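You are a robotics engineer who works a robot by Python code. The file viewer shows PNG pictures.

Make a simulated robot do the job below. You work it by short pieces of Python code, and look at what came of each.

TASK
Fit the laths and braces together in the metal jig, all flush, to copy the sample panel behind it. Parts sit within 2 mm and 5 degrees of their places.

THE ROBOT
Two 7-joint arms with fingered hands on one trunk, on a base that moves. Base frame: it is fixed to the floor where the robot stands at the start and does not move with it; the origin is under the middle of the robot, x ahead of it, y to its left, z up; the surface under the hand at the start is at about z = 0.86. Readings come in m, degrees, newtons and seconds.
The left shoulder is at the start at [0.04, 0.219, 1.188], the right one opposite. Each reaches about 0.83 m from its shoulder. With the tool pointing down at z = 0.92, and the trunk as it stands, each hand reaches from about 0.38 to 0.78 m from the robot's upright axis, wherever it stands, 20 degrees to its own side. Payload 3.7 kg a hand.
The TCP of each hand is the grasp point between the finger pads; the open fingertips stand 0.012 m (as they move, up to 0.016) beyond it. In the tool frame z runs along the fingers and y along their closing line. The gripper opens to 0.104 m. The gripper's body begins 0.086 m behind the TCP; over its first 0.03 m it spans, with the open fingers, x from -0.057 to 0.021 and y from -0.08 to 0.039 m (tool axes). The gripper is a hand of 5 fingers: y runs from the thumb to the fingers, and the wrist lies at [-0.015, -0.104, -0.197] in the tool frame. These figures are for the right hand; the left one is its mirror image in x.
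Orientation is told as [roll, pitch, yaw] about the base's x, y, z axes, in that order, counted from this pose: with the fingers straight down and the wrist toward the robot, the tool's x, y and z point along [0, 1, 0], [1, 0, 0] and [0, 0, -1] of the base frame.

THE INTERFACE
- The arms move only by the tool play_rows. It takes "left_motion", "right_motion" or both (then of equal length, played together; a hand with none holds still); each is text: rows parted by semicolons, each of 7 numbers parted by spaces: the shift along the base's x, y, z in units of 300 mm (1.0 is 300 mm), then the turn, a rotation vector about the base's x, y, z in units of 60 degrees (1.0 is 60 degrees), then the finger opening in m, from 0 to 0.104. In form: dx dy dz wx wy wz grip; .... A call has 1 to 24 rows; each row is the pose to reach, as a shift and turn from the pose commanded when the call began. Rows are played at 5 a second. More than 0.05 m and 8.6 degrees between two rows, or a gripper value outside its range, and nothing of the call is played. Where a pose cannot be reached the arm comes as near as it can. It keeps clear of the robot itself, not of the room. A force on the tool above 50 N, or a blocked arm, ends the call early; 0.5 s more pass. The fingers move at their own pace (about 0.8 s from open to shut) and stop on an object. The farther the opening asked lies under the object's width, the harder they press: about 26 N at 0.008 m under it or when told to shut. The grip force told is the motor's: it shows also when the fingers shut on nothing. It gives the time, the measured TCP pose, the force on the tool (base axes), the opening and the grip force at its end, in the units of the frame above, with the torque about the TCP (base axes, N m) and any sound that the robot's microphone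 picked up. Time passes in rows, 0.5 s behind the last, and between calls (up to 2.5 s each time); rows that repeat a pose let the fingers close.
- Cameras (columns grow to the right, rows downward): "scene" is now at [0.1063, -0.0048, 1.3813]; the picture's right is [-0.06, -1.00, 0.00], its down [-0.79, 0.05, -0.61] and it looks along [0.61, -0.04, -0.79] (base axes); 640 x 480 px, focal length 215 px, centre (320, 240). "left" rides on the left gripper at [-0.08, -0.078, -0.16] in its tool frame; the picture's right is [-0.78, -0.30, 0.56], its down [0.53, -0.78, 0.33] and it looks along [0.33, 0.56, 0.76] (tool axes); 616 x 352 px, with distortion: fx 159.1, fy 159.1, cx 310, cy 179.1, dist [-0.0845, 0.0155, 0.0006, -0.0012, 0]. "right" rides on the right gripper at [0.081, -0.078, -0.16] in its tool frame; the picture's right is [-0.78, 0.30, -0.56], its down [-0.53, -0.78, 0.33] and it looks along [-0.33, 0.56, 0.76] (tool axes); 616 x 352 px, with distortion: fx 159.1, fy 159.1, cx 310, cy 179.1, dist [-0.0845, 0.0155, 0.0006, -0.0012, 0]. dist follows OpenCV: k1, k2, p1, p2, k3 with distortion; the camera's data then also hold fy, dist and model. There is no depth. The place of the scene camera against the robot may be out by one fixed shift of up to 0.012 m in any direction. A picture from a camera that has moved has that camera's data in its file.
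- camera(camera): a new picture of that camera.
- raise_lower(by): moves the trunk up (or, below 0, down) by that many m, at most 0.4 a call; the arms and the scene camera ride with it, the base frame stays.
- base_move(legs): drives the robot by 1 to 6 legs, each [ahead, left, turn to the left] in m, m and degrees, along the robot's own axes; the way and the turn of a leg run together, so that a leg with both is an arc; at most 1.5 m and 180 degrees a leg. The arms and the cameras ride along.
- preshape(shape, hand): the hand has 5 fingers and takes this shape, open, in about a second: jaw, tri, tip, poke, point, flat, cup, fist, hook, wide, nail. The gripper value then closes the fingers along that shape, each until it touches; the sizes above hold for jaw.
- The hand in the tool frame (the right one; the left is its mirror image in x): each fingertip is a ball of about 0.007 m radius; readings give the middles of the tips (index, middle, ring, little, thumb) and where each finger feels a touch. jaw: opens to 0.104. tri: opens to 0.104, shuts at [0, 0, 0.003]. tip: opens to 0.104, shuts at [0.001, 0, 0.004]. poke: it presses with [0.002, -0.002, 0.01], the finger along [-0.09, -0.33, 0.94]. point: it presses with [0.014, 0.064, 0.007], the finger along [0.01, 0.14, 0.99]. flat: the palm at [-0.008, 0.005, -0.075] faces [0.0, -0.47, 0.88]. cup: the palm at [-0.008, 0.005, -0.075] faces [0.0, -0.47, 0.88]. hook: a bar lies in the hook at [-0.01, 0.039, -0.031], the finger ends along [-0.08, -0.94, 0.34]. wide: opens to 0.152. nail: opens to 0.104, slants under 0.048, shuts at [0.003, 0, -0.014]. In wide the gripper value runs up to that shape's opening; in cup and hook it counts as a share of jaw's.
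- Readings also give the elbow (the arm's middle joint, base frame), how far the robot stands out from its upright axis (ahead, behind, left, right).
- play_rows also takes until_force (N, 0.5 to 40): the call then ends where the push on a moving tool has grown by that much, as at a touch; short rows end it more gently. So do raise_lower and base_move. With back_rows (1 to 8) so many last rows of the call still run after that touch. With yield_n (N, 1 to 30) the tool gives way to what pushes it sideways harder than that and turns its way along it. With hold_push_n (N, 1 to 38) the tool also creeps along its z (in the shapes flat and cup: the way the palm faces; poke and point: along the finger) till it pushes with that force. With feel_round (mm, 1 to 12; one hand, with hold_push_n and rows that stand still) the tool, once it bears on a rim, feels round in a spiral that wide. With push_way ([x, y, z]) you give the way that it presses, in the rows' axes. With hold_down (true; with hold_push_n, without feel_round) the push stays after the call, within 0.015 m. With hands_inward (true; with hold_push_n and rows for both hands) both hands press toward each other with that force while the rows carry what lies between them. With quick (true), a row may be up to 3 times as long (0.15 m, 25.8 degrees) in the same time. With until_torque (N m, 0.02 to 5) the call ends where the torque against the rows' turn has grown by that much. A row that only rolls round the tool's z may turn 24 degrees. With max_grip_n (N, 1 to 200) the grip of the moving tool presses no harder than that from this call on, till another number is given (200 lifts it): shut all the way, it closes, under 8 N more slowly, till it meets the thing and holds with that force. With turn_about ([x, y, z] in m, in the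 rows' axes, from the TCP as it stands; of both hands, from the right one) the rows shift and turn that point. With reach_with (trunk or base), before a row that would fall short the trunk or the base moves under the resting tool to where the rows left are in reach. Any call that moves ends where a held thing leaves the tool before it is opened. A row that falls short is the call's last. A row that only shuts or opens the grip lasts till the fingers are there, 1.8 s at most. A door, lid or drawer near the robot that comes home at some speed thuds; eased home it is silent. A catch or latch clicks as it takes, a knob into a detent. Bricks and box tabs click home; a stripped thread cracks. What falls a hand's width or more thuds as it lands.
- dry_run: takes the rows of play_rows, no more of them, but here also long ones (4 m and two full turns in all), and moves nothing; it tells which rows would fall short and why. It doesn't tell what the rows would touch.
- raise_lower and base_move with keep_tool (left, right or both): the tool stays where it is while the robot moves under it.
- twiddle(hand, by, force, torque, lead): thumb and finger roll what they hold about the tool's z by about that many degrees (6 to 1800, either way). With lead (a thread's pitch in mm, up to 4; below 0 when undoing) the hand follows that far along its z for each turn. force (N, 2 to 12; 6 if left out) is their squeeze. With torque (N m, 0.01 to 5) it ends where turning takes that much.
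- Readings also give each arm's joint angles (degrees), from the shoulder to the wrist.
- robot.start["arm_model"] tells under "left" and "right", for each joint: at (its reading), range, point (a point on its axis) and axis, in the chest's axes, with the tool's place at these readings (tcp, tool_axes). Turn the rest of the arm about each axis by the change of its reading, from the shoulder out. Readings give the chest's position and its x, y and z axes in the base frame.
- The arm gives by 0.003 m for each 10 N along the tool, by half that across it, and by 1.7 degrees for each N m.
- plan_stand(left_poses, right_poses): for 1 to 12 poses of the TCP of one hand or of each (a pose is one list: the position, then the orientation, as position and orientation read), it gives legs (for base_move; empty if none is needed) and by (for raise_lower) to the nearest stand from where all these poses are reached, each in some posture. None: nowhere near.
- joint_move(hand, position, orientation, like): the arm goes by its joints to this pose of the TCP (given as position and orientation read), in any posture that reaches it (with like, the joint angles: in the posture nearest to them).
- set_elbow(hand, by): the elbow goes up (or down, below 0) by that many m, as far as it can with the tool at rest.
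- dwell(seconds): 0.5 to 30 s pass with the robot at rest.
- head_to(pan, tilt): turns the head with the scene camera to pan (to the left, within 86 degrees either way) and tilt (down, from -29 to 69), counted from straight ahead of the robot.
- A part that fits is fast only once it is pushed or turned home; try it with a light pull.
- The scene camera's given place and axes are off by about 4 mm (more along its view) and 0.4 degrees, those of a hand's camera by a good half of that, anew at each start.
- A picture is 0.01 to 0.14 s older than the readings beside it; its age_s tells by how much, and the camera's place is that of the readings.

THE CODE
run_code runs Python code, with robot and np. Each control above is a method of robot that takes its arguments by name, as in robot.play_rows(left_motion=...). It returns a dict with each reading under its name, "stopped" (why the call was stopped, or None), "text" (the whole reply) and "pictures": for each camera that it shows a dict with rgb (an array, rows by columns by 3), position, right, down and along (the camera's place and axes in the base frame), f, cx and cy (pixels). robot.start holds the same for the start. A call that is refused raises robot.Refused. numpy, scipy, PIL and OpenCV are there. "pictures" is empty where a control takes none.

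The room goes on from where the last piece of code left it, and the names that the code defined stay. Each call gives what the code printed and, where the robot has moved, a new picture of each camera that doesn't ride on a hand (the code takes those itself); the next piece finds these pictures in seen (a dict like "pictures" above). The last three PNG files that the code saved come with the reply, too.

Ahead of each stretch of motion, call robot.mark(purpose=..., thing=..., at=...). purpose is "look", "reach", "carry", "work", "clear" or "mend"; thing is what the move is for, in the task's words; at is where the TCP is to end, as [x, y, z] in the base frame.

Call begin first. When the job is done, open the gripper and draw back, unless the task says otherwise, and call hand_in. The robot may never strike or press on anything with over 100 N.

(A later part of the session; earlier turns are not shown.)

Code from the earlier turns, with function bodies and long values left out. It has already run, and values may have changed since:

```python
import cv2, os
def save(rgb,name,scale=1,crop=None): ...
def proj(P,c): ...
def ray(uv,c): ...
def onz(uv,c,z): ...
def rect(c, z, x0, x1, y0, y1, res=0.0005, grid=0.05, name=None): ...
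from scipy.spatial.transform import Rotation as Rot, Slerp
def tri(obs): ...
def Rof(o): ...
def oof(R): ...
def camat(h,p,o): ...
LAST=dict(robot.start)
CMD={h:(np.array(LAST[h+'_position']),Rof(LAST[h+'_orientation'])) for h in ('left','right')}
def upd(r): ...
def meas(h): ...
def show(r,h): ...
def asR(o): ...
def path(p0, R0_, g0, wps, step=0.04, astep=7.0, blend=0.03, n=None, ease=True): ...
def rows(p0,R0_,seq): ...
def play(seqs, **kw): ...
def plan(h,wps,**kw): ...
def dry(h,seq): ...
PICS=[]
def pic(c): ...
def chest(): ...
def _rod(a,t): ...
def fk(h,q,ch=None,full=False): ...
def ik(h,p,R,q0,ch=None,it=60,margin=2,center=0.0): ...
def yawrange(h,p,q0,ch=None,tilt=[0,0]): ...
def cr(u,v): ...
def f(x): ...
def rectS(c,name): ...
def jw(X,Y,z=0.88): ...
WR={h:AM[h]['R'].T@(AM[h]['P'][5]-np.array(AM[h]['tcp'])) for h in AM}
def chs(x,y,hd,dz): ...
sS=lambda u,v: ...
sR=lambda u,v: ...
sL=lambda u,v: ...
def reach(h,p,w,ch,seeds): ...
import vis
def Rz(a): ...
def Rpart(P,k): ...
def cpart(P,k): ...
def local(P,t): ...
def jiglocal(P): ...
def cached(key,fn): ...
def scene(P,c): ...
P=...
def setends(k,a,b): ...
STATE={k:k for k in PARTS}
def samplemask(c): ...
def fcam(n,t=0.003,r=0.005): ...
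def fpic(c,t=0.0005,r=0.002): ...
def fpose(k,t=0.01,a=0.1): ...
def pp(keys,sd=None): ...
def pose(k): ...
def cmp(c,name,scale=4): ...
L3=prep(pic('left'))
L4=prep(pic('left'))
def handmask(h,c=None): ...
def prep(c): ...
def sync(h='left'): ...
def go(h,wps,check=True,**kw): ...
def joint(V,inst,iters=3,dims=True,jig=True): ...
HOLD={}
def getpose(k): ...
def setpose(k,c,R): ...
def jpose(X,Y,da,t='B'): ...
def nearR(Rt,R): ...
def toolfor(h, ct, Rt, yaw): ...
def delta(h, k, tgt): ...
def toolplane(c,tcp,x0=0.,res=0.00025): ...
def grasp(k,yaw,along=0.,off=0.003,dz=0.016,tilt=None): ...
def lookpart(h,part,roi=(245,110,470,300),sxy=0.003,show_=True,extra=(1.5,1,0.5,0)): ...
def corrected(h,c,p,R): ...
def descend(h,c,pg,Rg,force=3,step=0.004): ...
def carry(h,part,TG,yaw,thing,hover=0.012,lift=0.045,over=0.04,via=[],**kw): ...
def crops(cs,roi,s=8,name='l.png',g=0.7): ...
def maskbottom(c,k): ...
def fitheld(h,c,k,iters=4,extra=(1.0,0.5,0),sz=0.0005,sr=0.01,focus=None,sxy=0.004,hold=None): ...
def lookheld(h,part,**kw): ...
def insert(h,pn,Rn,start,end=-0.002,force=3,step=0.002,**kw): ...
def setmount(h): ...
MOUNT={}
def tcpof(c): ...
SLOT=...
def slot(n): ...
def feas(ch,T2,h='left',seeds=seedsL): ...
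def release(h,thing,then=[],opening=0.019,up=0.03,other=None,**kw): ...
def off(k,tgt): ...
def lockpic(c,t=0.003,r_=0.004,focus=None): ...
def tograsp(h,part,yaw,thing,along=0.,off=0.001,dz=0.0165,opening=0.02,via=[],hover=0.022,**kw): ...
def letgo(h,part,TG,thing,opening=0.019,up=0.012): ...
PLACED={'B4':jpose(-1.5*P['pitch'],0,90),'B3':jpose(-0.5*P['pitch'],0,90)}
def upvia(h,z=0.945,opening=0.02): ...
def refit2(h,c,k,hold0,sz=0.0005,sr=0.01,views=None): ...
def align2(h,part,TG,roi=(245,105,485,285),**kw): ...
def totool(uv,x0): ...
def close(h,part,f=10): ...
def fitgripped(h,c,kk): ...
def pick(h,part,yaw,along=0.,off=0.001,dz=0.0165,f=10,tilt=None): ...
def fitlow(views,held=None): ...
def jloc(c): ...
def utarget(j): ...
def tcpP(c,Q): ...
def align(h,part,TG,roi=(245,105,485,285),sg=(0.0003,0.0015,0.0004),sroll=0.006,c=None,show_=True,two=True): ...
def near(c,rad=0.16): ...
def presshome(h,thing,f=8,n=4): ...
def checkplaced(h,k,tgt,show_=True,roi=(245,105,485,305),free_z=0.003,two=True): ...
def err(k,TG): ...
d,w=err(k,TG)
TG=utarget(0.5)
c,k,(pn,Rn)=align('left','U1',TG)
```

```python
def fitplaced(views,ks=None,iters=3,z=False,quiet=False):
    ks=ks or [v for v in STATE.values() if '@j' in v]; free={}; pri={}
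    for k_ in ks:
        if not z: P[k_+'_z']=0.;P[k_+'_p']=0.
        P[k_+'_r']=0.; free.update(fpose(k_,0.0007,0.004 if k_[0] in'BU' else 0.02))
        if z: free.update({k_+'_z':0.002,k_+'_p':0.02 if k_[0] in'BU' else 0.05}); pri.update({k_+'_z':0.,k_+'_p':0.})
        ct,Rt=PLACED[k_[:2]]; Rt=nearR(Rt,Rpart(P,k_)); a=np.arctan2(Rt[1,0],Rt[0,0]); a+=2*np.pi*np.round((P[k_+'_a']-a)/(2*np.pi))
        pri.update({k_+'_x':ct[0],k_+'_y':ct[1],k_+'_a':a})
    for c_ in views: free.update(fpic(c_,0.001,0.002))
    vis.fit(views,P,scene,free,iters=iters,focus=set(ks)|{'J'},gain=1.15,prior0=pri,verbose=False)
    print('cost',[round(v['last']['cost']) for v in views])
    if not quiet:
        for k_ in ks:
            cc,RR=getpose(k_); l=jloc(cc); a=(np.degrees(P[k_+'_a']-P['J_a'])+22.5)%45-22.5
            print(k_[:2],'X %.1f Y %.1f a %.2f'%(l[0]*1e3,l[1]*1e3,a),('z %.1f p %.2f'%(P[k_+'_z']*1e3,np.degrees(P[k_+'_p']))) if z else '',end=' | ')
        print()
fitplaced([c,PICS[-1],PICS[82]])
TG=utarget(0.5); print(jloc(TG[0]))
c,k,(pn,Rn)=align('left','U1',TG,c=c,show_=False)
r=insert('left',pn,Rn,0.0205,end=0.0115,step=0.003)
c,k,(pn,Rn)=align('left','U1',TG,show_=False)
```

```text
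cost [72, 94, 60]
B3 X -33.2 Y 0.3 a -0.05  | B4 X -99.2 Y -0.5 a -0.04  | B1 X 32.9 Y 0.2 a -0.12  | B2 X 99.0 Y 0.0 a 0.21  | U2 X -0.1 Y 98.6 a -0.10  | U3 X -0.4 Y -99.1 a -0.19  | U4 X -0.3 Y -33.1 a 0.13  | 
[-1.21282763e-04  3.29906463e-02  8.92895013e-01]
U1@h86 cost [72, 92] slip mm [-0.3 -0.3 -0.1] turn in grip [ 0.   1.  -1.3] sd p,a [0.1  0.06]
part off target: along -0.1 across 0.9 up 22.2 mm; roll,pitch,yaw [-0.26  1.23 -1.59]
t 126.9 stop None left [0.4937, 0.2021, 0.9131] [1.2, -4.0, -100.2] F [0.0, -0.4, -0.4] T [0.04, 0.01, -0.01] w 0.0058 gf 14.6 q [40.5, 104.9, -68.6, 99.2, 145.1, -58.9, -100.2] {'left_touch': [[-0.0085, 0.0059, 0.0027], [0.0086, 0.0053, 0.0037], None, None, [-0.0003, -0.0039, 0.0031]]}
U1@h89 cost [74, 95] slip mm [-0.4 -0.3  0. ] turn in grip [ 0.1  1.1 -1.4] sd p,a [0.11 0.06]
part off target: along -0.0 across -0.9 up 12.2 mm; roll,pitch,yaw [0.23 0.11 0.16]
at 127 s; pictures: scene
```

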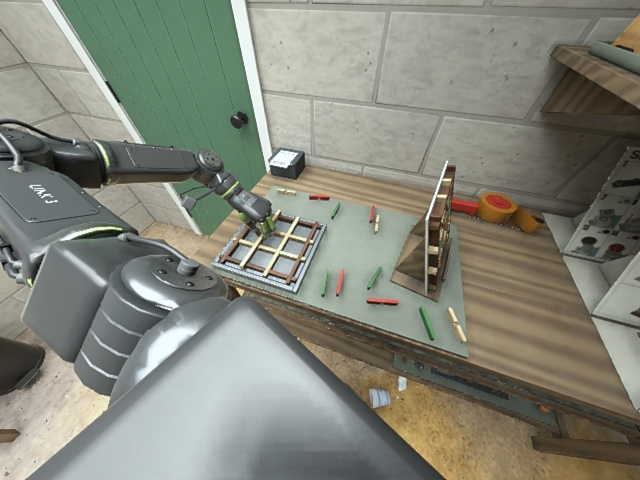

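```python
r=insert('left',pn,Rn,0.0102,end=-0.002,step=0.0015,force=5)
c,k,(pn,Rn)=align('left','U1',TG,show_=False); d,w=err(k,TG)
if d[2]<3:
    letgo('left','U1',TG,'light upper lath',up=0.025)
    c=checkplaced('left','U1@j',TG,show_=False); save(c['rgb'],'l2.png',5,(260,80,500,290))
```

```text
t 129.7 stop stopped in row 10 (left hand): the force on the tool changed by as much as was asked; the commanded pose now lies on the row's line, as far along as the tool got left [0.492, 0.2036, 0.901] [1.3, -4.4, -100.2] F [-0.1, -0.8, 1.1] T [0.01, 0.01, -0.03] w 0.0059 gf 14.1 q [40.4, 103.9, -70.3, 98.3, 146.1, -57.9, -102.4] {'left_touch': [[-0.0089, 0.0058, 0.0031], [0.0096, 0.0041, 0.0038], None, None, [-0.0003, -0.0048, 0.003]]}
U1@h91 cost [75, 94] slip mm [-0.1 -0.6 -0. ] turn in grip [-0.   1.  -1.5] sd p,a [0.12 0.07]
part off target: along -0.3 across 0.0 up -0.2 mm; roll,pitch,yaw [-0.51 -0.1   0.04]
t 131.5 stop None left [0.494, 0.2029, 0.9263] [1.3, -4.2, -100.2] F [0.1, -0.2, 0.1] T [-0.01, -0.02, 0.0] w 0.0189 gf 0.0 q [41.4, 105.9, -67.7, 99.3, 145.7, -60.5, -99.6] {}
U1@j off: along -0.3 across 0.1 up -0.3 mm; rpy [ 0.   -0.03  0.09] cost [69, 94]
at 132 s; pictures: scene, l2.png
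```

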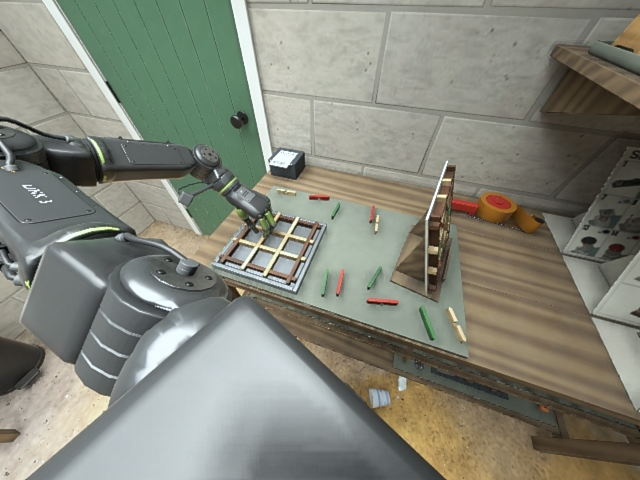

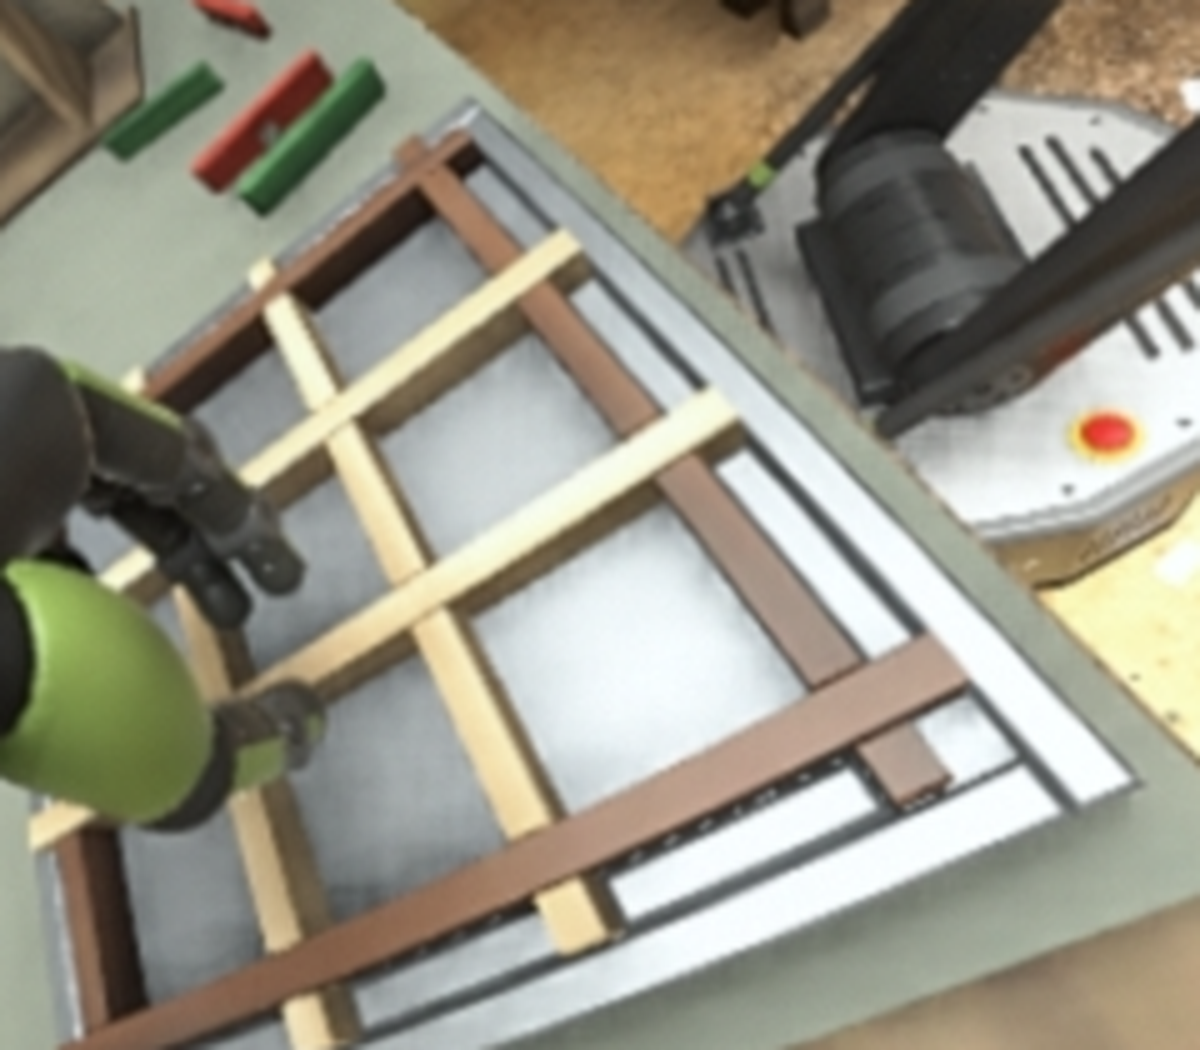

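```python
def undist(c,target,fov=0.06,n=600,up=np.array([0,0,1.])):
    cf=vis.fixed(c,P); a=target-cf['position']; D=np.linalg.norm(a); a/=D; rr=np.cross(a,up); rr/=np.linalg.norm(rr); dd=np.cross(a,rr)
    t=np.linspace(-fov,fov,n); U,V_=np.meshgrid(t,t[n//6:-n//6]); uv=np.nan_to_num(proj(target+U[...,None]*rr+V_[...,None]*dd,cf),nan=-9).astype(np.float32)
    return (255*(cv2.remap(c['rgb'],uv[...,0],uv[...,1],cv2.INTER_CUBIC)/255.)**0.7).astype(np.uint8)
save(np.concatenate([np.concatenate([undist(PICS[17],cpart(P,'G2')),undist(L4,cpart(P,'R2'))],1),np.concatenate([undist(L4,cpart(P,'G1')),undist(L3,cpart(P,'W2'))],1)],0),'l.png')
BR=['W1','W2','W4','R1','R2','R3','R4','G1','G2','G3','G4']
s_=PICS[-1]; free={**fpic(s_,0.001,0.002),**fpic(c,0.001,0.002)}
old={k_:pose(k_) for k_ in BR}
for k_ in BR: free.update(fpose(k_,0.002,0.05))
vis.fit([c,s_],P,scene,free,iters=5,extra=[1,0.5,0],gain=1.2)
for k_ in BR: print(pose(k_),np.round(np.array(pose(k_)[1:])-old[k_][1:],4))
```

```text
it 0 cost [64.4, 48.4] step 0.06244
it 4 cost [64.8, 69.5] step 0.00348
('W1', 0.7399, 0.2024, -94.7) [-2.0e-03 -2.0e-04 -3.1e-01]
('W2', 0.6276, -0.1351, -4.49) [-0.0011  0.0007  0.49  ]
('W4', 0.3308, -0.3181, 13.22) [-0.0005  0.      0.05  ]
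('R1', 0.7313, 0.0741, -83.79) [-0.001  -0.0004  0.3   ]
('R2', 0.6754, -0.1211, -4.37) [-6.00e-04 -7.00e-04  1.01e+00]
('R3', 0.3945, -0.0422, -4.19) [-0.0003  0.      0.21  ]
('R4', 0.3583, -0.1522, -84.55) [-0.0004 -0.0001  0.06  ]
('G1', 0.6707, 0.0046, -13.08) [-0.0004  0.0003  0.04  ]
('G2', 0.3865, -0.0026, 1.06) [ 1.00e-04  1.10e-03 -4.79e+00]
('G3', 0.4244, -0.1324, -24.97) [ 1.0e-04 -1.3e-03 -7.0e-01]
('G4', 0.3249, -0.2538, 13.68) [-0.0005 -0.0002 -0.19  ]
at 132 s; pictures: l.png
```

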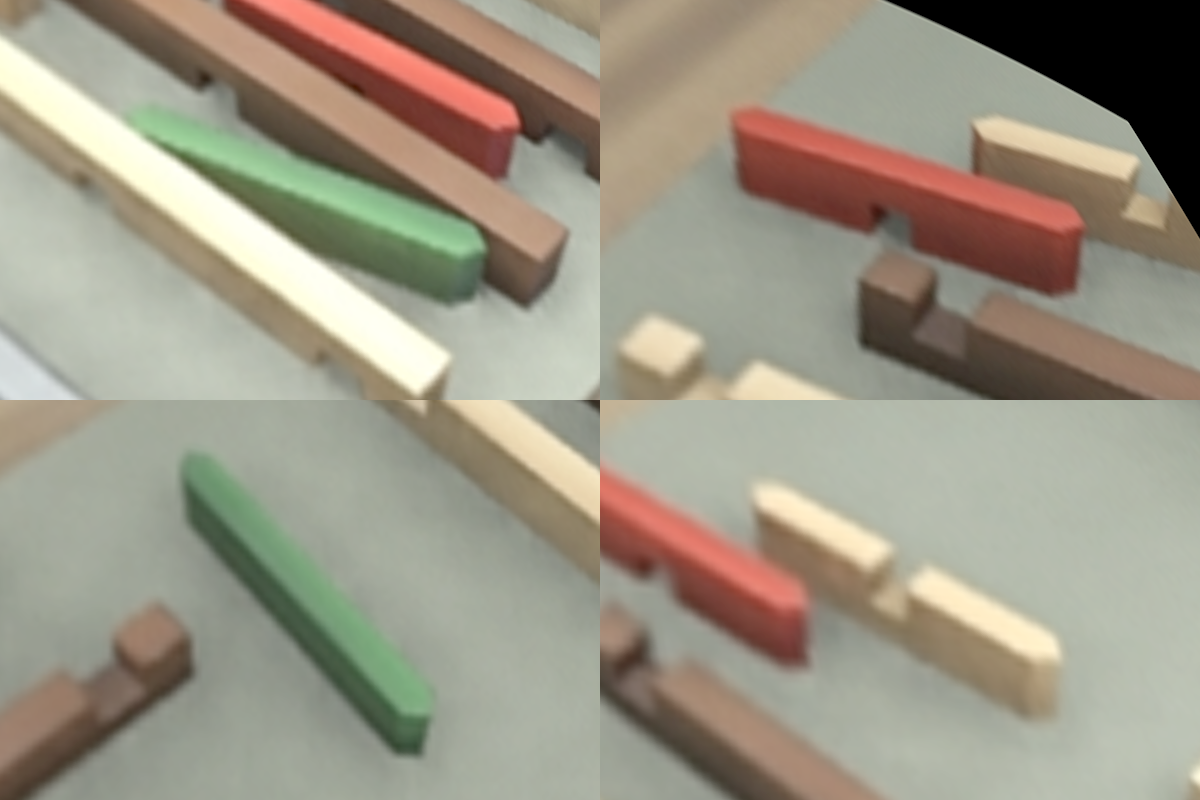

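```python
def cell(n):
    X,Y,a=SLOT[n]; L_={-1.5:'B4@j',-0.5:'B3@j',0.5:'B1@j',1.5:'B2@j'}; U_={1.5:'U2@j',0.5:'U1@j',-0.5:'U4@j',-1.5:'U3@j'}
    def at(k_,ax,v):
        cc,RR=getpose(k_); l=jloc(cc); d=Rz(P['J_a']).T@RR[:,0]; return (l+d*(v-l[1-ax])/d[1-ax])[ax]
    pt=P['pitch']; x=np.mean([at(L_[X+s],0,Y*pt) for s in(-.5,.5)]); y=np.mean([at(U_[Y+s],1,X*pt) for s in(-.5,.5)])
    return jpose(x,y,a)
fitplaced([c,s_,PICS[82],PICS[70]])
tograsp('left','G2',-89,'green brace',off=0.0,dz=0.0175,opening=0.018,via=upvia('left',0.945,0.018))
c=pick('left','G2',-89,off=0.0,dz=0.0175,f=10); H0=HOLD['left']
TG=cell('gTM'); carry('left','G2',TG,-54,'green brace',lift=0.055,over=0.045,hover=0.0215)
c,k,(pn,Rn)=align('left','G2',TG,roi=(255,140,415,270))
```

```text
cost [68, 94, 60, 53]
B3 X -33.4 Y 0.5 a 0.00  | B4 X -99.4 Y -0.1 a -0.08  | B1 X 32.4 Y 0.2 a -0.00  | B2 X 98.5 Y -0.1 a 0.27  | U1 X -0.8 Y 33.5 a 0.07  | U2 X -0.3 Y 98.8 a -0.09  | U3 X -0.6 Y -99.1 a -0.25  | U4 X -0.3 Y -32.9 a 0.07  | 
t 133.6 stop None left [0.3881, -0.0032, 0.9115] [0.3, -4.0, -89.2] F [0.9, 0.3, -1.2] T [0.01, 0.03, 0.0] w 0.0179 gf 0.1 q [22.5, 91.8, -44.7, 137.6, 86.1, -34.0, -17.9] {}
it 0 cost [59.5] step 0.00518
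it 5 cost [37.8] step 0.00041
('G2', 0.3866, -0.0022, 0.13) moved [ 0.08  0.47 -0.93] pic [-0.9, 1.2, -0.7, -3.4, 0.2, -2.8]
part cost 30 tips [ 16.1  16.2 -16.5]
t 135.3 stop None left [0.3866, -0.0037, 0.8902] [0.1, -3.5, -89.7] F [0.0, 0.4, 0.2] T [0.01, 0.01, 0.01] w 0.0179 gf 0.2 q [20.6, 89.0, -46.4, 135.8, 82.1, -33.6, -17.9] {}
t 136.8 stop None left [0.3863, -0.0041, 0.8903] [0.1, -3.4, -89.8] F [0.2, 0.0, 0.0] T [-0.02, 0.0, -0.04] w 0.0037 gf 10.1 q [20.6, 88.9, -46.4, 135.9, 81.9, -33.7, -17.7] {'left_mean force': [0.02, 0.03, 0.23], 'left_touch': [[-0.0088, 0.0032, 0.0029], [0.0094, 0.0031, 0.0038], None, None, [0.0003, -0.0046, 0.0035]], 'right_mean force': [-0.09, -0.32, 0.05]}
gripped; in tool [-0.9 -0.8  9.1] yaw in tool 1.8 cost 24
t 139.1 stop None left [0.5567, 0.1597, 0.9233] [0.5, -3.5, -56.0] F [0.2, 0.9, 0.1] T [-0.02, 0.0, 0.01] w 0.0024 gf 10.3 q [33.3, 106.4, -60.0, 110.3, 123.7, -25.4, -41.6] {'left_touch': [[-0.0084, 0.0036, 0.0043], [0.0083, 0.0025, 0.004], None, None, [-0.0001, -0.0055, 0.0033]]}
G2@h97 cost [57, 88] slip mm [0.2 0.2 0. ] turn in grip [-0.  -2.7  1.4] sd p,a [1.35 1.62]
part off target: along 2.5 across -0.3 up 21.4 mm; roll,pitch,yaw [-0.23 -2.9   1.36]
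at 139 s; pictures: scene, l0.png, l.png
```

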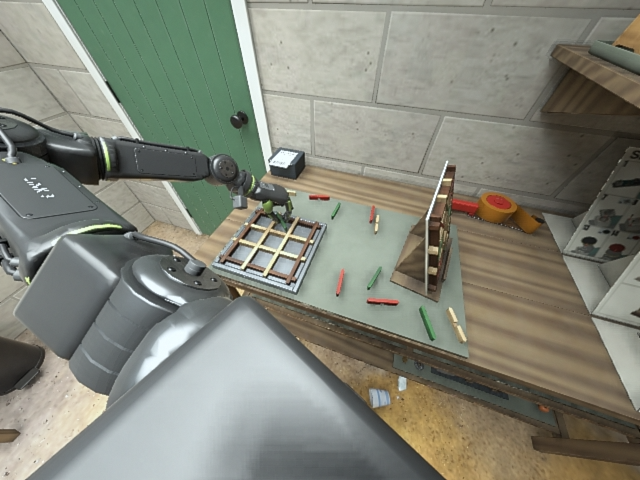

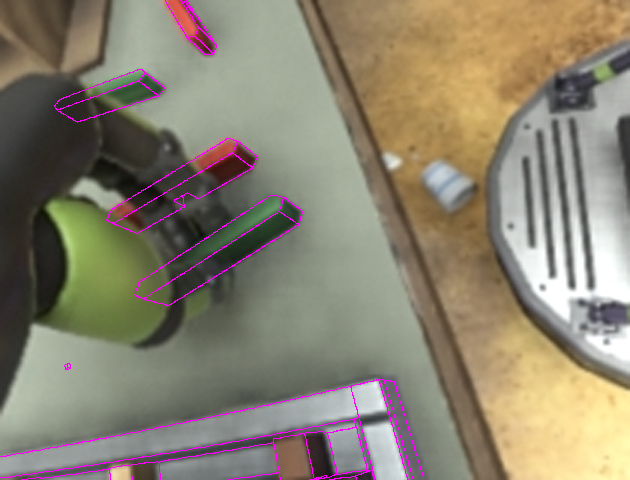

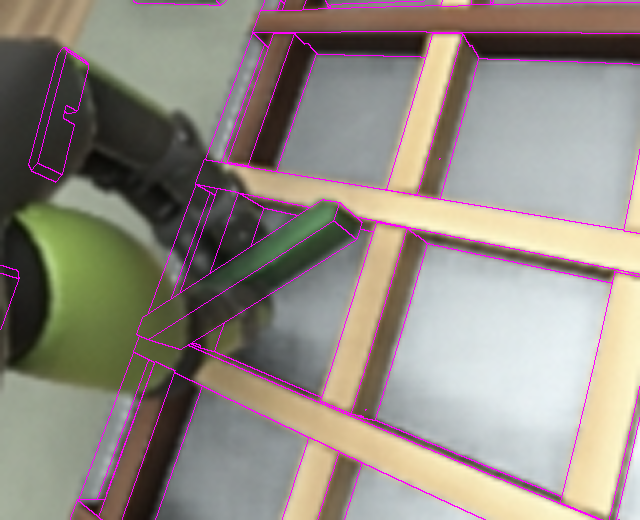

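```python
s_=PICS[-1]; uv=proj(cpart(P,k),vis.fixed(s_,P)).round().astype(int); roi=(uv[0]-22,uv[1]-18,uv[0]+22,uv[1]+18)
def big(c,roi,s,m=False):
    im=c['rgb'][roi[1]:roi[3],roi[0]:roi[2]]/255.
    if m: im=im*(0.6+0.4*c['mask'][roi[1]:roi[3],roi[0]:roi[2],None])
    return cv2.resize((255*im**0.65).astype(np.uint8),None,fx=s,fy=s,interpolation=cv2.INTER_CUBIC)
a=np.concatenate([big(c,(280,175,355,235),8),big(c,(280,175,355,235),8,True)],1)
save(a,'l.png'); save(np.concatenate([big(s_,roi,12),big(s_,roi,12,True)],1),'s.png')
```

```text
at 139 s; pictures: l.png, s.png
```

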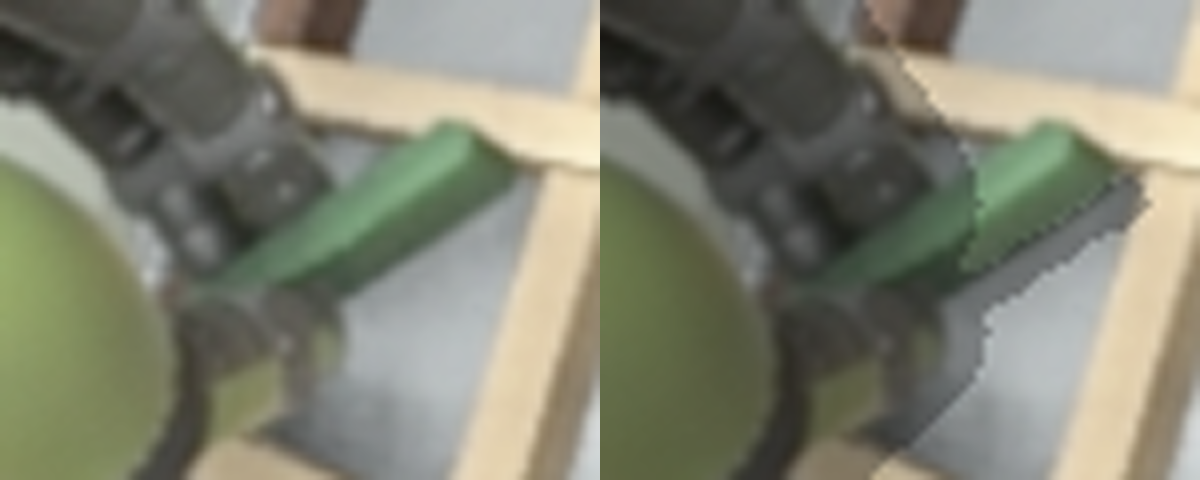

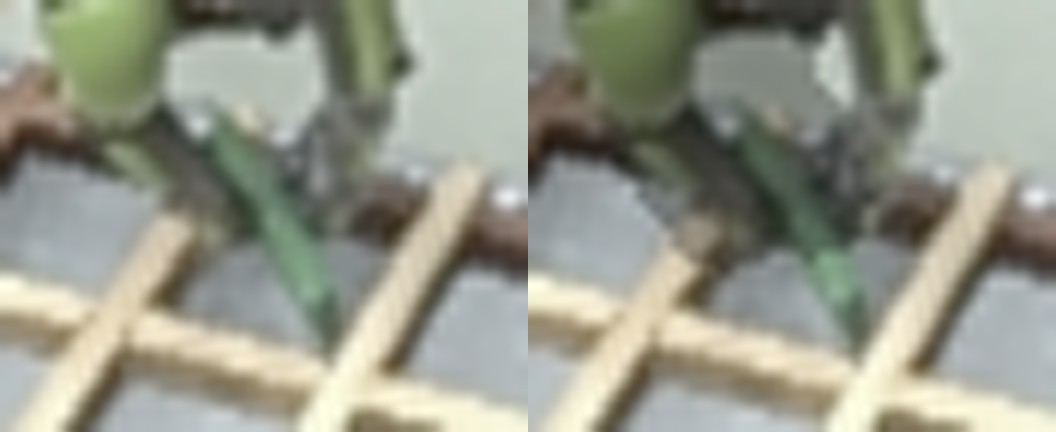

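```python
s=open('vis.py').read()
s=s.replace("""    near=np.r_[np.repeat(sel,6)""","""    G0=Gi; ish=None
    if c.get('soft') is not None and c.get('heldk') in own:
        ish=np.r_[np.repeat(np.array([o==c['heldk'] for o in own]),6),False][Lb]
        T=c['tile']; vv=(np.arange(h*SS)//SS+v0)[:,None]; uu=(np.arange(w*SS)//SS+u0)[None]
        soft=np.repeat(np.repeat(c['soft'][v0:v1,u0:u1]>0,SS,0),SS,1)&~ish
        G0=np.where(soft,-1,Gi)
        Gn=np.where(ish,10**7+Gi*10**4+(vv//(2*T))*100+uu//(2*T),np.where(soft,10**5+(vv//T)*300+uu//T,Gi))
        _,Gi=np.unique(Gn,return_inverse=True); Gi=Gi.reshape(Gn.shape); gi=np.array([Gi.max()])
    near=np.r_[np.repeat(sel,6)""")
s=s.replace("i,j=np.nonzero((Gi[:,1:]!=Gi[:,:-1]) if ax==0 else (Gi[1:]!=Gi[:-1]));","Ed=(G0[:,1:]!=G0[:,:-1]) if ax==0 else (G0[1:]!=G0[:-1])\n        if ish is not None: Ed&=((ish[:,1:]|ish[:,:-1]|~(soft[:,1:]|soft[:,:-1])) if ax==0 else (ish[1:]|ish[:-1]|~(soft[1:]|soft[:-1])))\n        i,j=np.nonzero(Ed);")
open('vis.py','w').write(s); _rays=vis._RAY; exec(s,vis.__dict__); vis._RAY.update(_rays)
def handcaps(h,tips):
    m=1 if h=='left' else -1; t=tips; C=[]
    d=t[4]+[0,-0.009,-0.022]; mc=np.array([0,t[4][1]*0.5-0.021,-0.045])
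    C+=[(t[4],d,0.008),(d,mc,0.010),(mc,np.array([0,-0.025,-0.08]),0.018)]
    for i in(0,1):
        d=t[i]+[0,0.015,-0.009]; pi_=t[i]+[0,0.033,-0.028]; mc=np.array([t[i][0],0.03,-0.072])
        C+=[(t[i],d,0.0075),(d,pi_,0.0085),(pi_,mc,0.01)]
    for i in(2,3): C+=[(t[i],t[i]+[0,0.035,0.005],0.01),(t[i]+[0,0.035,0.005],np.array([t[i][0],0.025,-0.08]),0.01)]
    C+=[(np.array([0.012*m,0.01,-0.085]),np.array([0.015*m,-0.05,-0.125]),0.03),(np.array([0.015*m,-0.05,-0.125]),WR[h],0.045),(MOUNT[h][0],np.array([0.015*m,-0.07,-0.155]),0.02)]
    return C
def prepheld(c,h,k,tcp,tips,bottom=True):
    prep(c); base=c['mask'].copy(); cf=vis.fixed(c,P); cc,RR=getpose(k); p,R=tcp
    g=np.array([[a,b,z] for a in np.linspace(-1,1,41)*P['Lb']/2 for b in(-0.004,0.004) for z in(-0.0086,0,0.0086)]); W=cc+g@RR.T; uv=proj(W,cf)
    zone=np.zeros_like(base); hull=cv2.convexHull(uv.round().astype(np.int32)); cv2.fillConvexPoly(zone,hull,1); wd=3 if c['name']=='scene' else 4; cv2.polylines(zone,[hull],True,1,2*wd+1)
    hard=np.zeros_like(base)
    if c['name']==h:
        sx=(lambda u:u) if h=='left' else (lambda u:620-u)
        cv2.fillPoly(hard,[np.array([(sx(u),v) for u,v in[(255,185),(281,192),(292,197),(301,209),(312,230),(305,245),(255,245)]],np.int32)],1)
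        t=proj(p+R@tips[4],cf); cv2.line(hard,(sx(303),int(round(t[1]))+5),(int(round(t[0])),int(round(t[1]))+2),1,17)
    else:
        vs,us=np.nonzero(zone); d=ray(np.c_[us,vs].astype(float),cf); o=cf['position']; D=np.linalg.norm(cc-o)
        tb=np.array([np.linalg.norm(W[np.argmin(((uv-[u,v])**2).sum(1))]-o) for u,v in zip(us,vs)])
        for a,b,rad in handcaps(h,tips):
            for s_ in np.linspace(0,1,8):
                q=p+R@(a+(b-a)*s_)-o; t=d@q; dist=np.sqrt(np.maximum(q@q-t*t,0)); hit=(dist<rad+0.0015)&(t<tb-0.004); hard[vs[hit],us[hit]]=1
    c['soft']=((base==0)&(zone>0)).astype(np.uint8); c['heldk']=k; c['tile']=4 if c['name']=='scene' else 6
    c['mask']=((base>0)|(zone>0)).astype(np.uint8)*(1-hard)
def balign(h,part,TG,c=None,sg=(0.0004,0.001,0.0004),sroll=0.015,spitch=0.04,level=False,show_=True,quiet=False):
    if c is None:
        c=pic(h); c['id']=len(PICS)-1; STATE[part]='%s@h%d'%(part,c['id']); s_=pic('scene'); c['partner']=s_; prep(s_)
    s_=c['partner']; k=STATE[part]; prep(c); foc={v for v in c['state'].values() if '@j' in v}|{'J'}
    p,R=c['tcp']; setpose(k,p+R@HOLD[h][0],R@HOLD[h][1]); c['soft']=s_['soft']=None
    for v in(c,s_): vis.fit([v],P,scene,fpic(v,0.001,0.003),iters=4,extra=[1,0.5,0],focus=foc,gain=1.2,verbose=False)
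    p,R=tcpof(c); setpose(k,p+R@HOLD[h][0],R@HOLD[h][1])
    g0=np.array([0,H0[0][1],0.0035]); gl=H0[1].T@(g0-H0[0])
    def pen(Q):
        cc,RR=cpart(Q,k),Rpart(Q,k); d=R.T@(cc+RR@gl-p)-g0; w=Rot.from_matrix(H0[1].T@R.T@RR).as_rotvec()
        return np.r_[d/np.array(sg),w[0]/sroll,(Q[k+'_p']/0.003 if level else w[1]/spitch)]
    fr={**fpose(k,0.01,0.1),k+'_z':0.01,k+'_p':0.1,k+'_r':0.1}; vis.NOISE=20.
    for ex in([1,0.6,0.3],[0,0,0],[0,0,0]):
        for v in(c,s_): prepheld(v,h,k,(p,R),c['tips'])
        sd=vis.fit([c,s_],P,scene,fr,iters=3,extra=ex,focus={k},gain=1.1,pen=pen,verbose=False)
    vis.NOISE=40.
    cc,RR=getpose(k); HOLD[h]=(R.T@(cc-p),R.T@RR)
    print(k,'cost',[round(v['last']['cost']) for v in(c,s_)],'slip',(pen(P)[:3]*np.array(sg)*1000).round(1),'turn',Rot.from_matrix(H0[1].T@HOLD[h][1]).as_rotvec(degrees=True).round(1),'sd p,a',np.degrees([sd[k+'_p'],sd[k+'_a']]).round(2))
    if show_:
        uv=proj(cc,vis.fixed(s_,P)).round().astype(int); u0=275 if h=='left' else 255
        save(np.concatenate([vis.overlay(c,P,scene,(u0,170,u0+90,245),6),vis.overlay(s_,P,scene,(uv[0]-22,uv[1]-22,uv[0]+23,uv[1]+23),10,col=(255,0,255))],1),'l.png')
    return c,k,delta(h,k,TG)
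c['partner']=s_
c,k,(pn,Rn)=balign('left','G2',TG,c=c)
def synthcmp(c,s_):
    ims=[]
    for v,sc in((c,5),(s_,9)):
        o=v['last']; m=(0.5+0.5*o['mask'][...,None]); ims.append(cv2.resize(np.clip(np.concatenate([o['I']*m,o['synth']*m],1),0,255).astype(np.uint8),None,fx=sc,fy=sc,interpolation=cv2.INTER_CUBIC))
    w=max(i.shape[1] for i in ims); save(np.concatenate([np.pad(i,((0,0),(0,w-i.shape[1]),(0,0))) for i in ims],0),'s.png')
synthcmp(c,s_)
```

```text
G2@h97 cost [38, 79] slip [ 0.4 -0.2  0.4] turn [-2.4 -0.9  1.5] sd p,a [0.69 0.41]
part off target: along 2.5 across -0.2 up 21.1 mm; roll,pitch,yaw [-2.63 -1.12  1.44]
at 139 s; pictures: l.png, s.png
```

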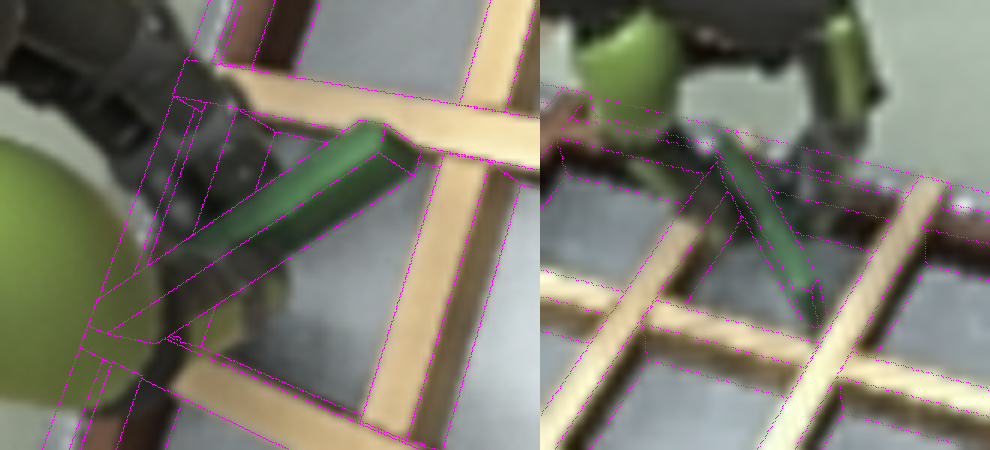

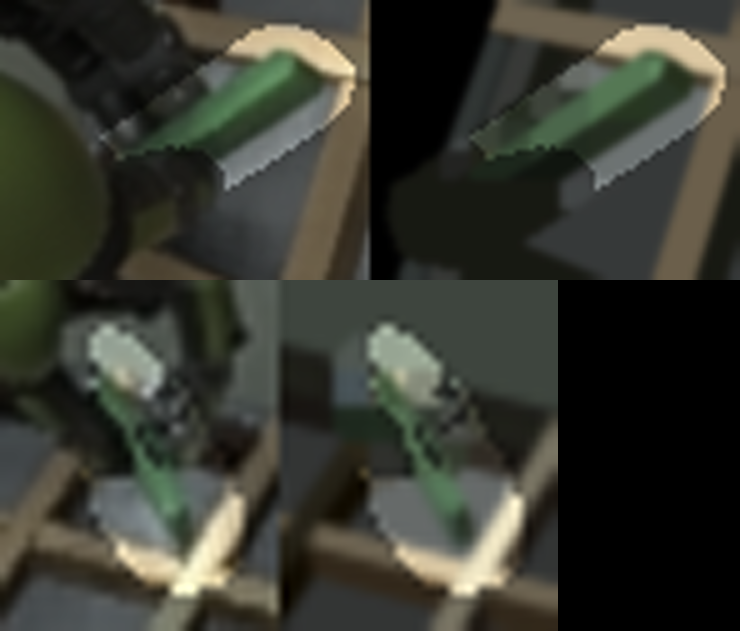

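```python
for cid,kk in((95,'G2'),(96,'G2@h96')):
    Q=dict(P); c_=PICS[cid]; vis.NOISE=20.
    if cid==96: prepheld(c_,'left',kk,tcpof(c_),c_['tips'])
    sd=vis.fit([c_],Q,scene,{**fpose(kk,0.003,0.05),kk+'_r':0.1},iters=6,focus={kk},gain=1.1,verbose=False); vis.NOISE=40.
    print(cid,'roll %.1f +- %.1f'%(np.degrees(Q[kk+'_r']),np.degrees(sd[kk+'_r'])),[round((Q[kk+x]-P[kk+x])*1e3,2) for x in('_x','_y','_a')])
save(np.concatenate([big(PICS[96],(300,178,350,222),11),big(c,(300,178,350,222),11)],1),'l.png')
```

```text
95 roll -2.3 +- 0.5 [-0.01, -0.03, 0.15]
96 roll 0.3 +- 0.5 [0.01, 0.31, 10.62]
at 139 s; pictures: l.png
```

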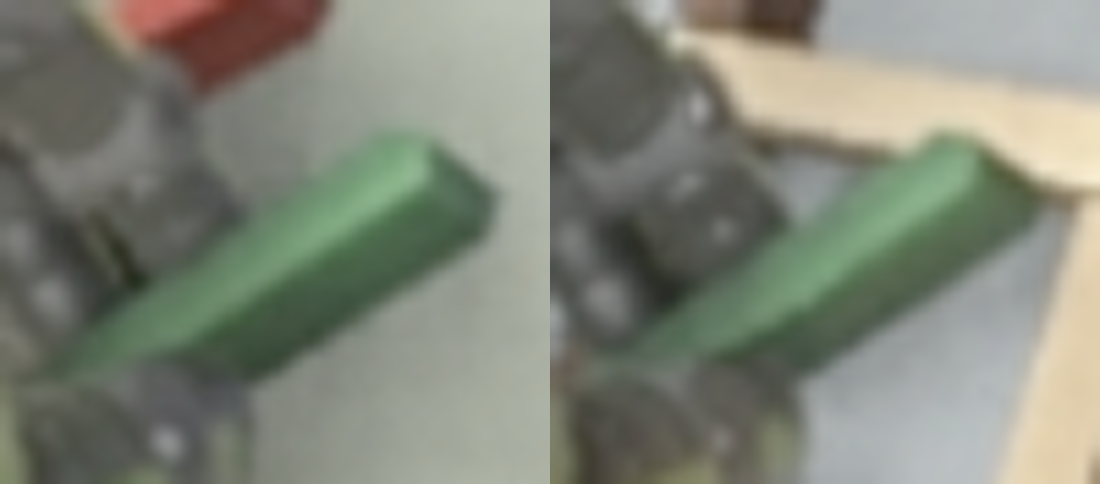

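```python
def bdelta(h,k,TG,rollgain=0.3):
    P[k+'_r']*=rollgain; return delta(h,k,TG)
pn,Rn=bdelta('left',k,TG)
r=insert('left',pn,Rn,0.0195,end=0.0,step=0.002,force=2.5)
c,k,_=balign('left','G2',TG)
```

```text
part off target: along 2.5 across -0.2 up 21.1 mm; roll,pitch,yaw [-0.78 -1.1   1.46]
t 141.3 stop stopped in row 9 (left hand): the force on the tool changed by as much as was asked; the commanded pose now lies on the row's line, as far along as the tool got left [0.5544, 0.1594, 0.9114] [-0.7, -2.9, -57.7] F [0.6, 0.2, 0.3] T [-0.01, 0.0, 0.01] w 0.0024 gf 10.6 q [34.0, 104.3, -61.4, 108.6, 125.1, -27.0, -44.6] {'left_touch': [[-0.0088, 0.0039, 0.0036], [0.0071, 0.0033, 0.0041], None, None, [0.0009, -0.0055, 0.0028]]}
G2@h99 cost [44, 94] slip [ 1.1 -0.2 -0.2] turn [-1.9  9.8  1.2] sd p,a [0.67 0.5 ]
part off target: along -1.0 across -0.7 up 10.3 mm; roll,pitch,yaw [-1.4  10.71 -0.43]
at 141 s; pictures: scene, l.png
```

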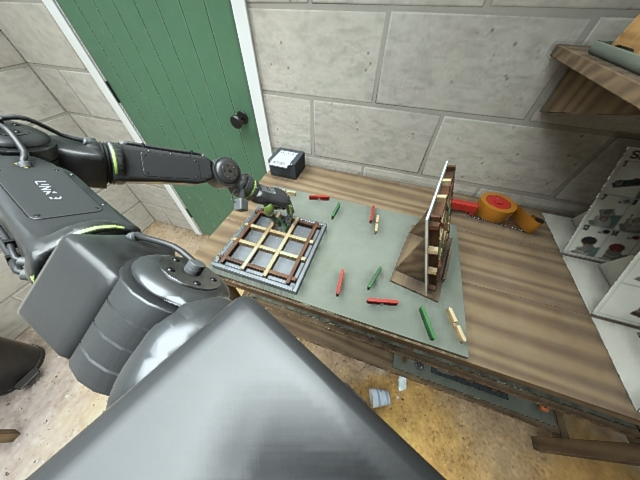

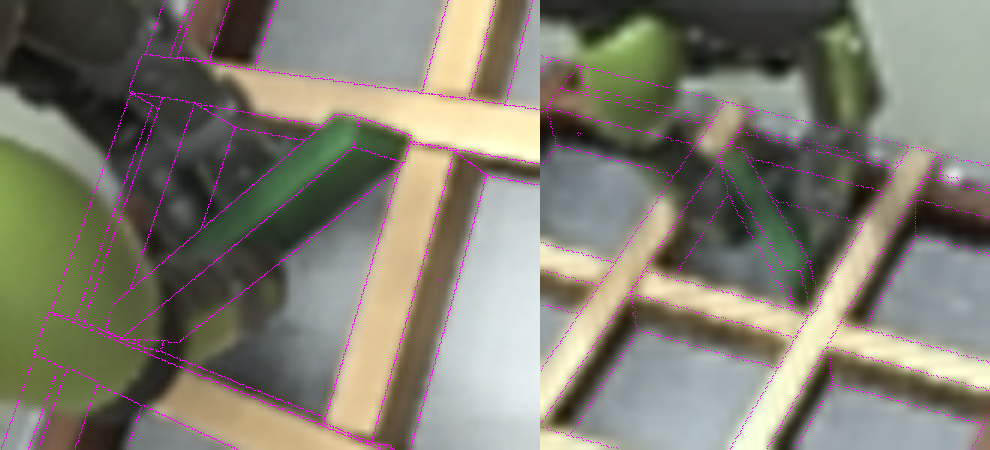

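```python
def partmove(h,k,cc2,R2):
    cc,RR=getpose(k); dR=R2@RR.T; p,R=CMD[h]; pm=tcpof(PICS[int(k.split('@h')[1])])[0]
    return p+(cc2+dR@(pm-cc)-pm),dR@R
def tpose(k,TG,al,ac,up,pitch=0.,yaw=0.,roll=0.):
    ct,Rt=TG; Rt=nearR(Rt,getpose(k)[1]); return ct+Rt@np.array([al,ac,up])/1000,Rt@Rot.from_euler('ZYX',[yaw,pitch,roll],degrees=True).as_matrix()
robot.mark(purpose='mend',thing='green brace',at=(CMD['left'][0]-[0,0,0.008]).round(4).tolist())
P[k+'_r']*=0.5
seq=[(*partmove('left',k,*tpose(k,TG,*a)),0) for a in[(0.4,0.1,11.0,10.7),(0.5,0.1,10.5,8),(0.3,0.1,10,5)]]
r=play({'left':seq},until_force=3)
c,k,_=balign('left','G2',TG,spitch=0.15)
```

```text
t 142.3 stop None left [0.5541, 0.1598, 0.9111] [4.9, -1.9, -57.3] F [0.2, 0.1, 0.5] T [0.02, 0.01, -0.03] w 0.0024 gf 9.6 q [28.1, 106.5, -57.4, 113.1, 112.6, -20.9, -34.1] {'left_touch': [[-0.0089, 0.0032, 0.0042], [0.0084, 0.0031, 0.0038], None, None, [0.0011, -0.0055, 0.0033]]}
G2@h101 cost [49, 96] slip [ 0.5 -0.1  0.1] turn [-2.2 11.3  0. ] sd p,a [0.84 0.59]
part off target: along -0.9 across -0.1 up 9.7 mm; roll,pitch,yaw [-0.97  6.83 -1.15]
at 142 s; pictures: scene, l.png
```

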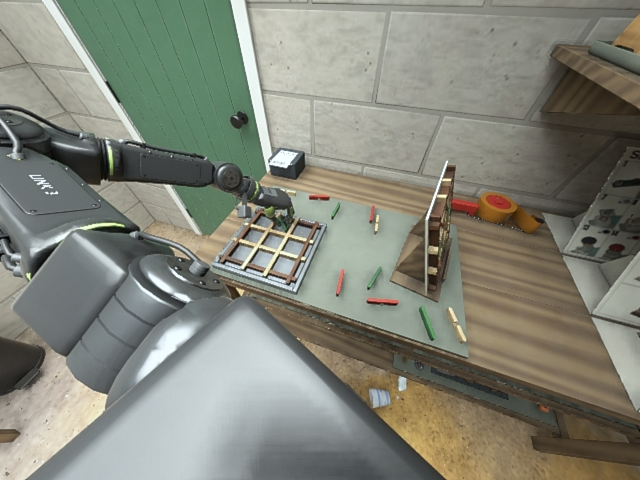

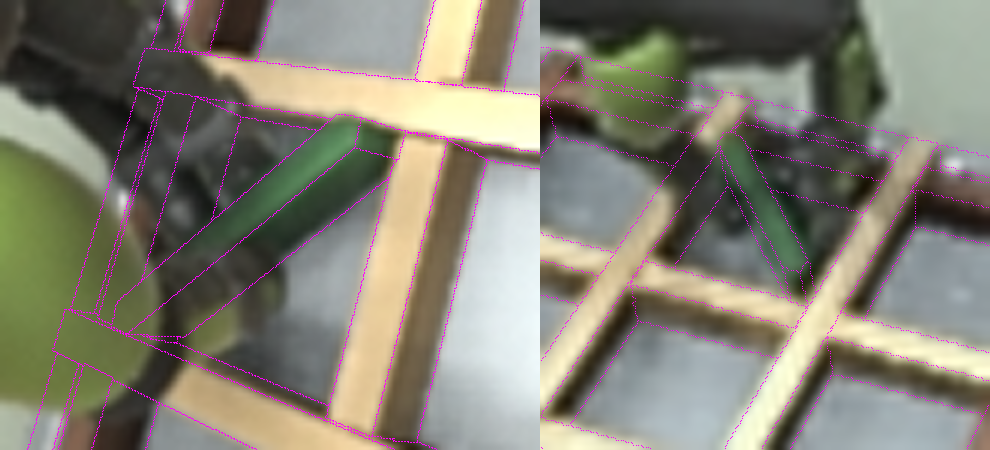

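```python
robot.mark(purpose='carry',thing='green brace',at=(CMD['left'][0]-[0,0,0.008]).round(4).tolist())
P[k+'_r']*=0.5
seq=[(*partmove('left',k,*tpose(k,TG,*a)),0) for a in[(-0.3,0,8,5.8,-0.5),(-0.1,0,6,4.8,-0.5),(0,0,4,3.8,-0.5),(0,0,2.5,3,-0.5),(0,0,1,3,-0.5),(0,0,-0.5,3,-0.5)]]
r=play({'left':seq},until_force=3)
c,k,_=balign('left','G2',TG,spitch=0.15)
```

```text
t 143.9 stop None left [0.5545, 0.1596, 0.9002] [8.8, -1.1, -56.9] F [0.1, 0.5, 1.8] T [0.01, 0.0, 0.0] w 0.0049 gf 9.9 q [20.4, 107.2, -53.0, 115.5, 95.7, -15.9, -18.8] {'left_touch': [[-0.0104, 0.0039, 0.0036], [0.0083, 0.003, 0.0042], None, None, [0.0005, -0.0056, 0.0029]]}
G2@h103 cost [53, 91] slip [ 0.2  0.2 -0. ] turn [-0.8 10.7  0. ] sd p,a [1.45 0.99]
part off target: along 0.6 across -0.7 up 0.1 mm; roll,pitch,yaw [ 1.02  1.75 -0.3 ]
at 144 s; pictures: scene, l.png
```

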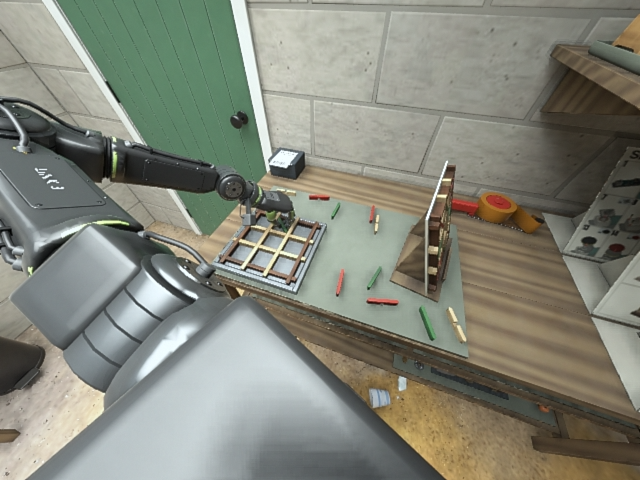

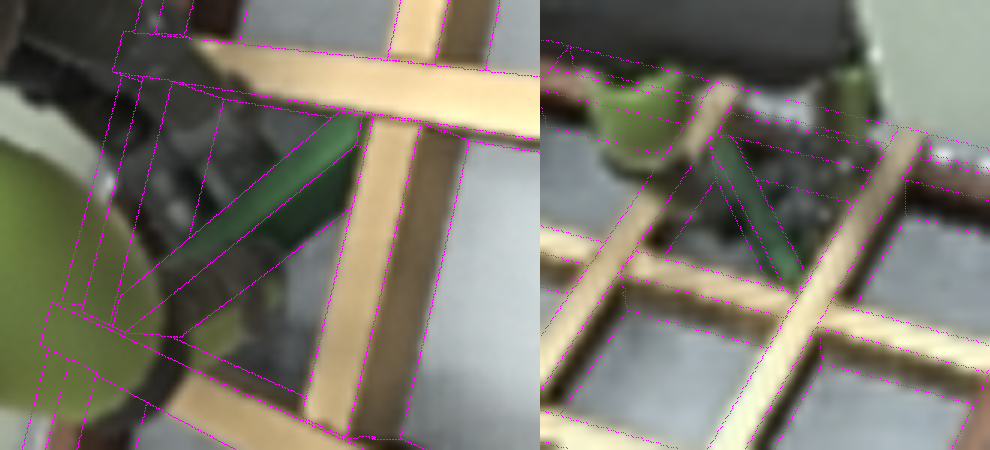

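```python
def letgo(h,part,TG,thing,opening=0.014,up=0.025,rise=0.0008):
    p,R=CMD[h]; robot.mark(purpose='clear',thing=thing,at=(p+[0,0,up]).round(4).tolist())
    r=play({h:[(p+[0,0,z],R,opening) for z in(rise,rise+0.002,0.012,up)]})
    STATE[part]=part+'@j'; setpose(part+'@j',*TG); PLACED[part]=TG; return r
letgo('left','G2',TG,'green brace'); print(LAST['left_fingertips'])
c=checkplaced('left','G2@j',TG,show_=False); save(c['rgb'],'l2.png',6,(270,160,400,270))
```

```text
t 145.8 stop None left [0.5546, 0.1585, 0.9262] [8.9, -1.0, -57.0] F [-0.3, 0.2, 0.1] T [-0.02, 0.03, 0.02] w 0.0147 gf 0.1 q [23.3, 109.9, -52.3, 116.9, 101.0, -18.8, -22.0] {}
[[-0.0087, 0.0137, 0.0037], [0.0081, 0.0133, 0.0034], [0.0255, -0.0045, -0.0578], [0.0371, -0.0067, -0.0637], [0.0005, -0.0146, 0.003]]
G2@j off: along 0.7 across 0.1 up 0.6 mm; rpy [ 0.    1.13 -0.21] cost [61, 89]
at 146 s; pictures: scene, l2.png
```

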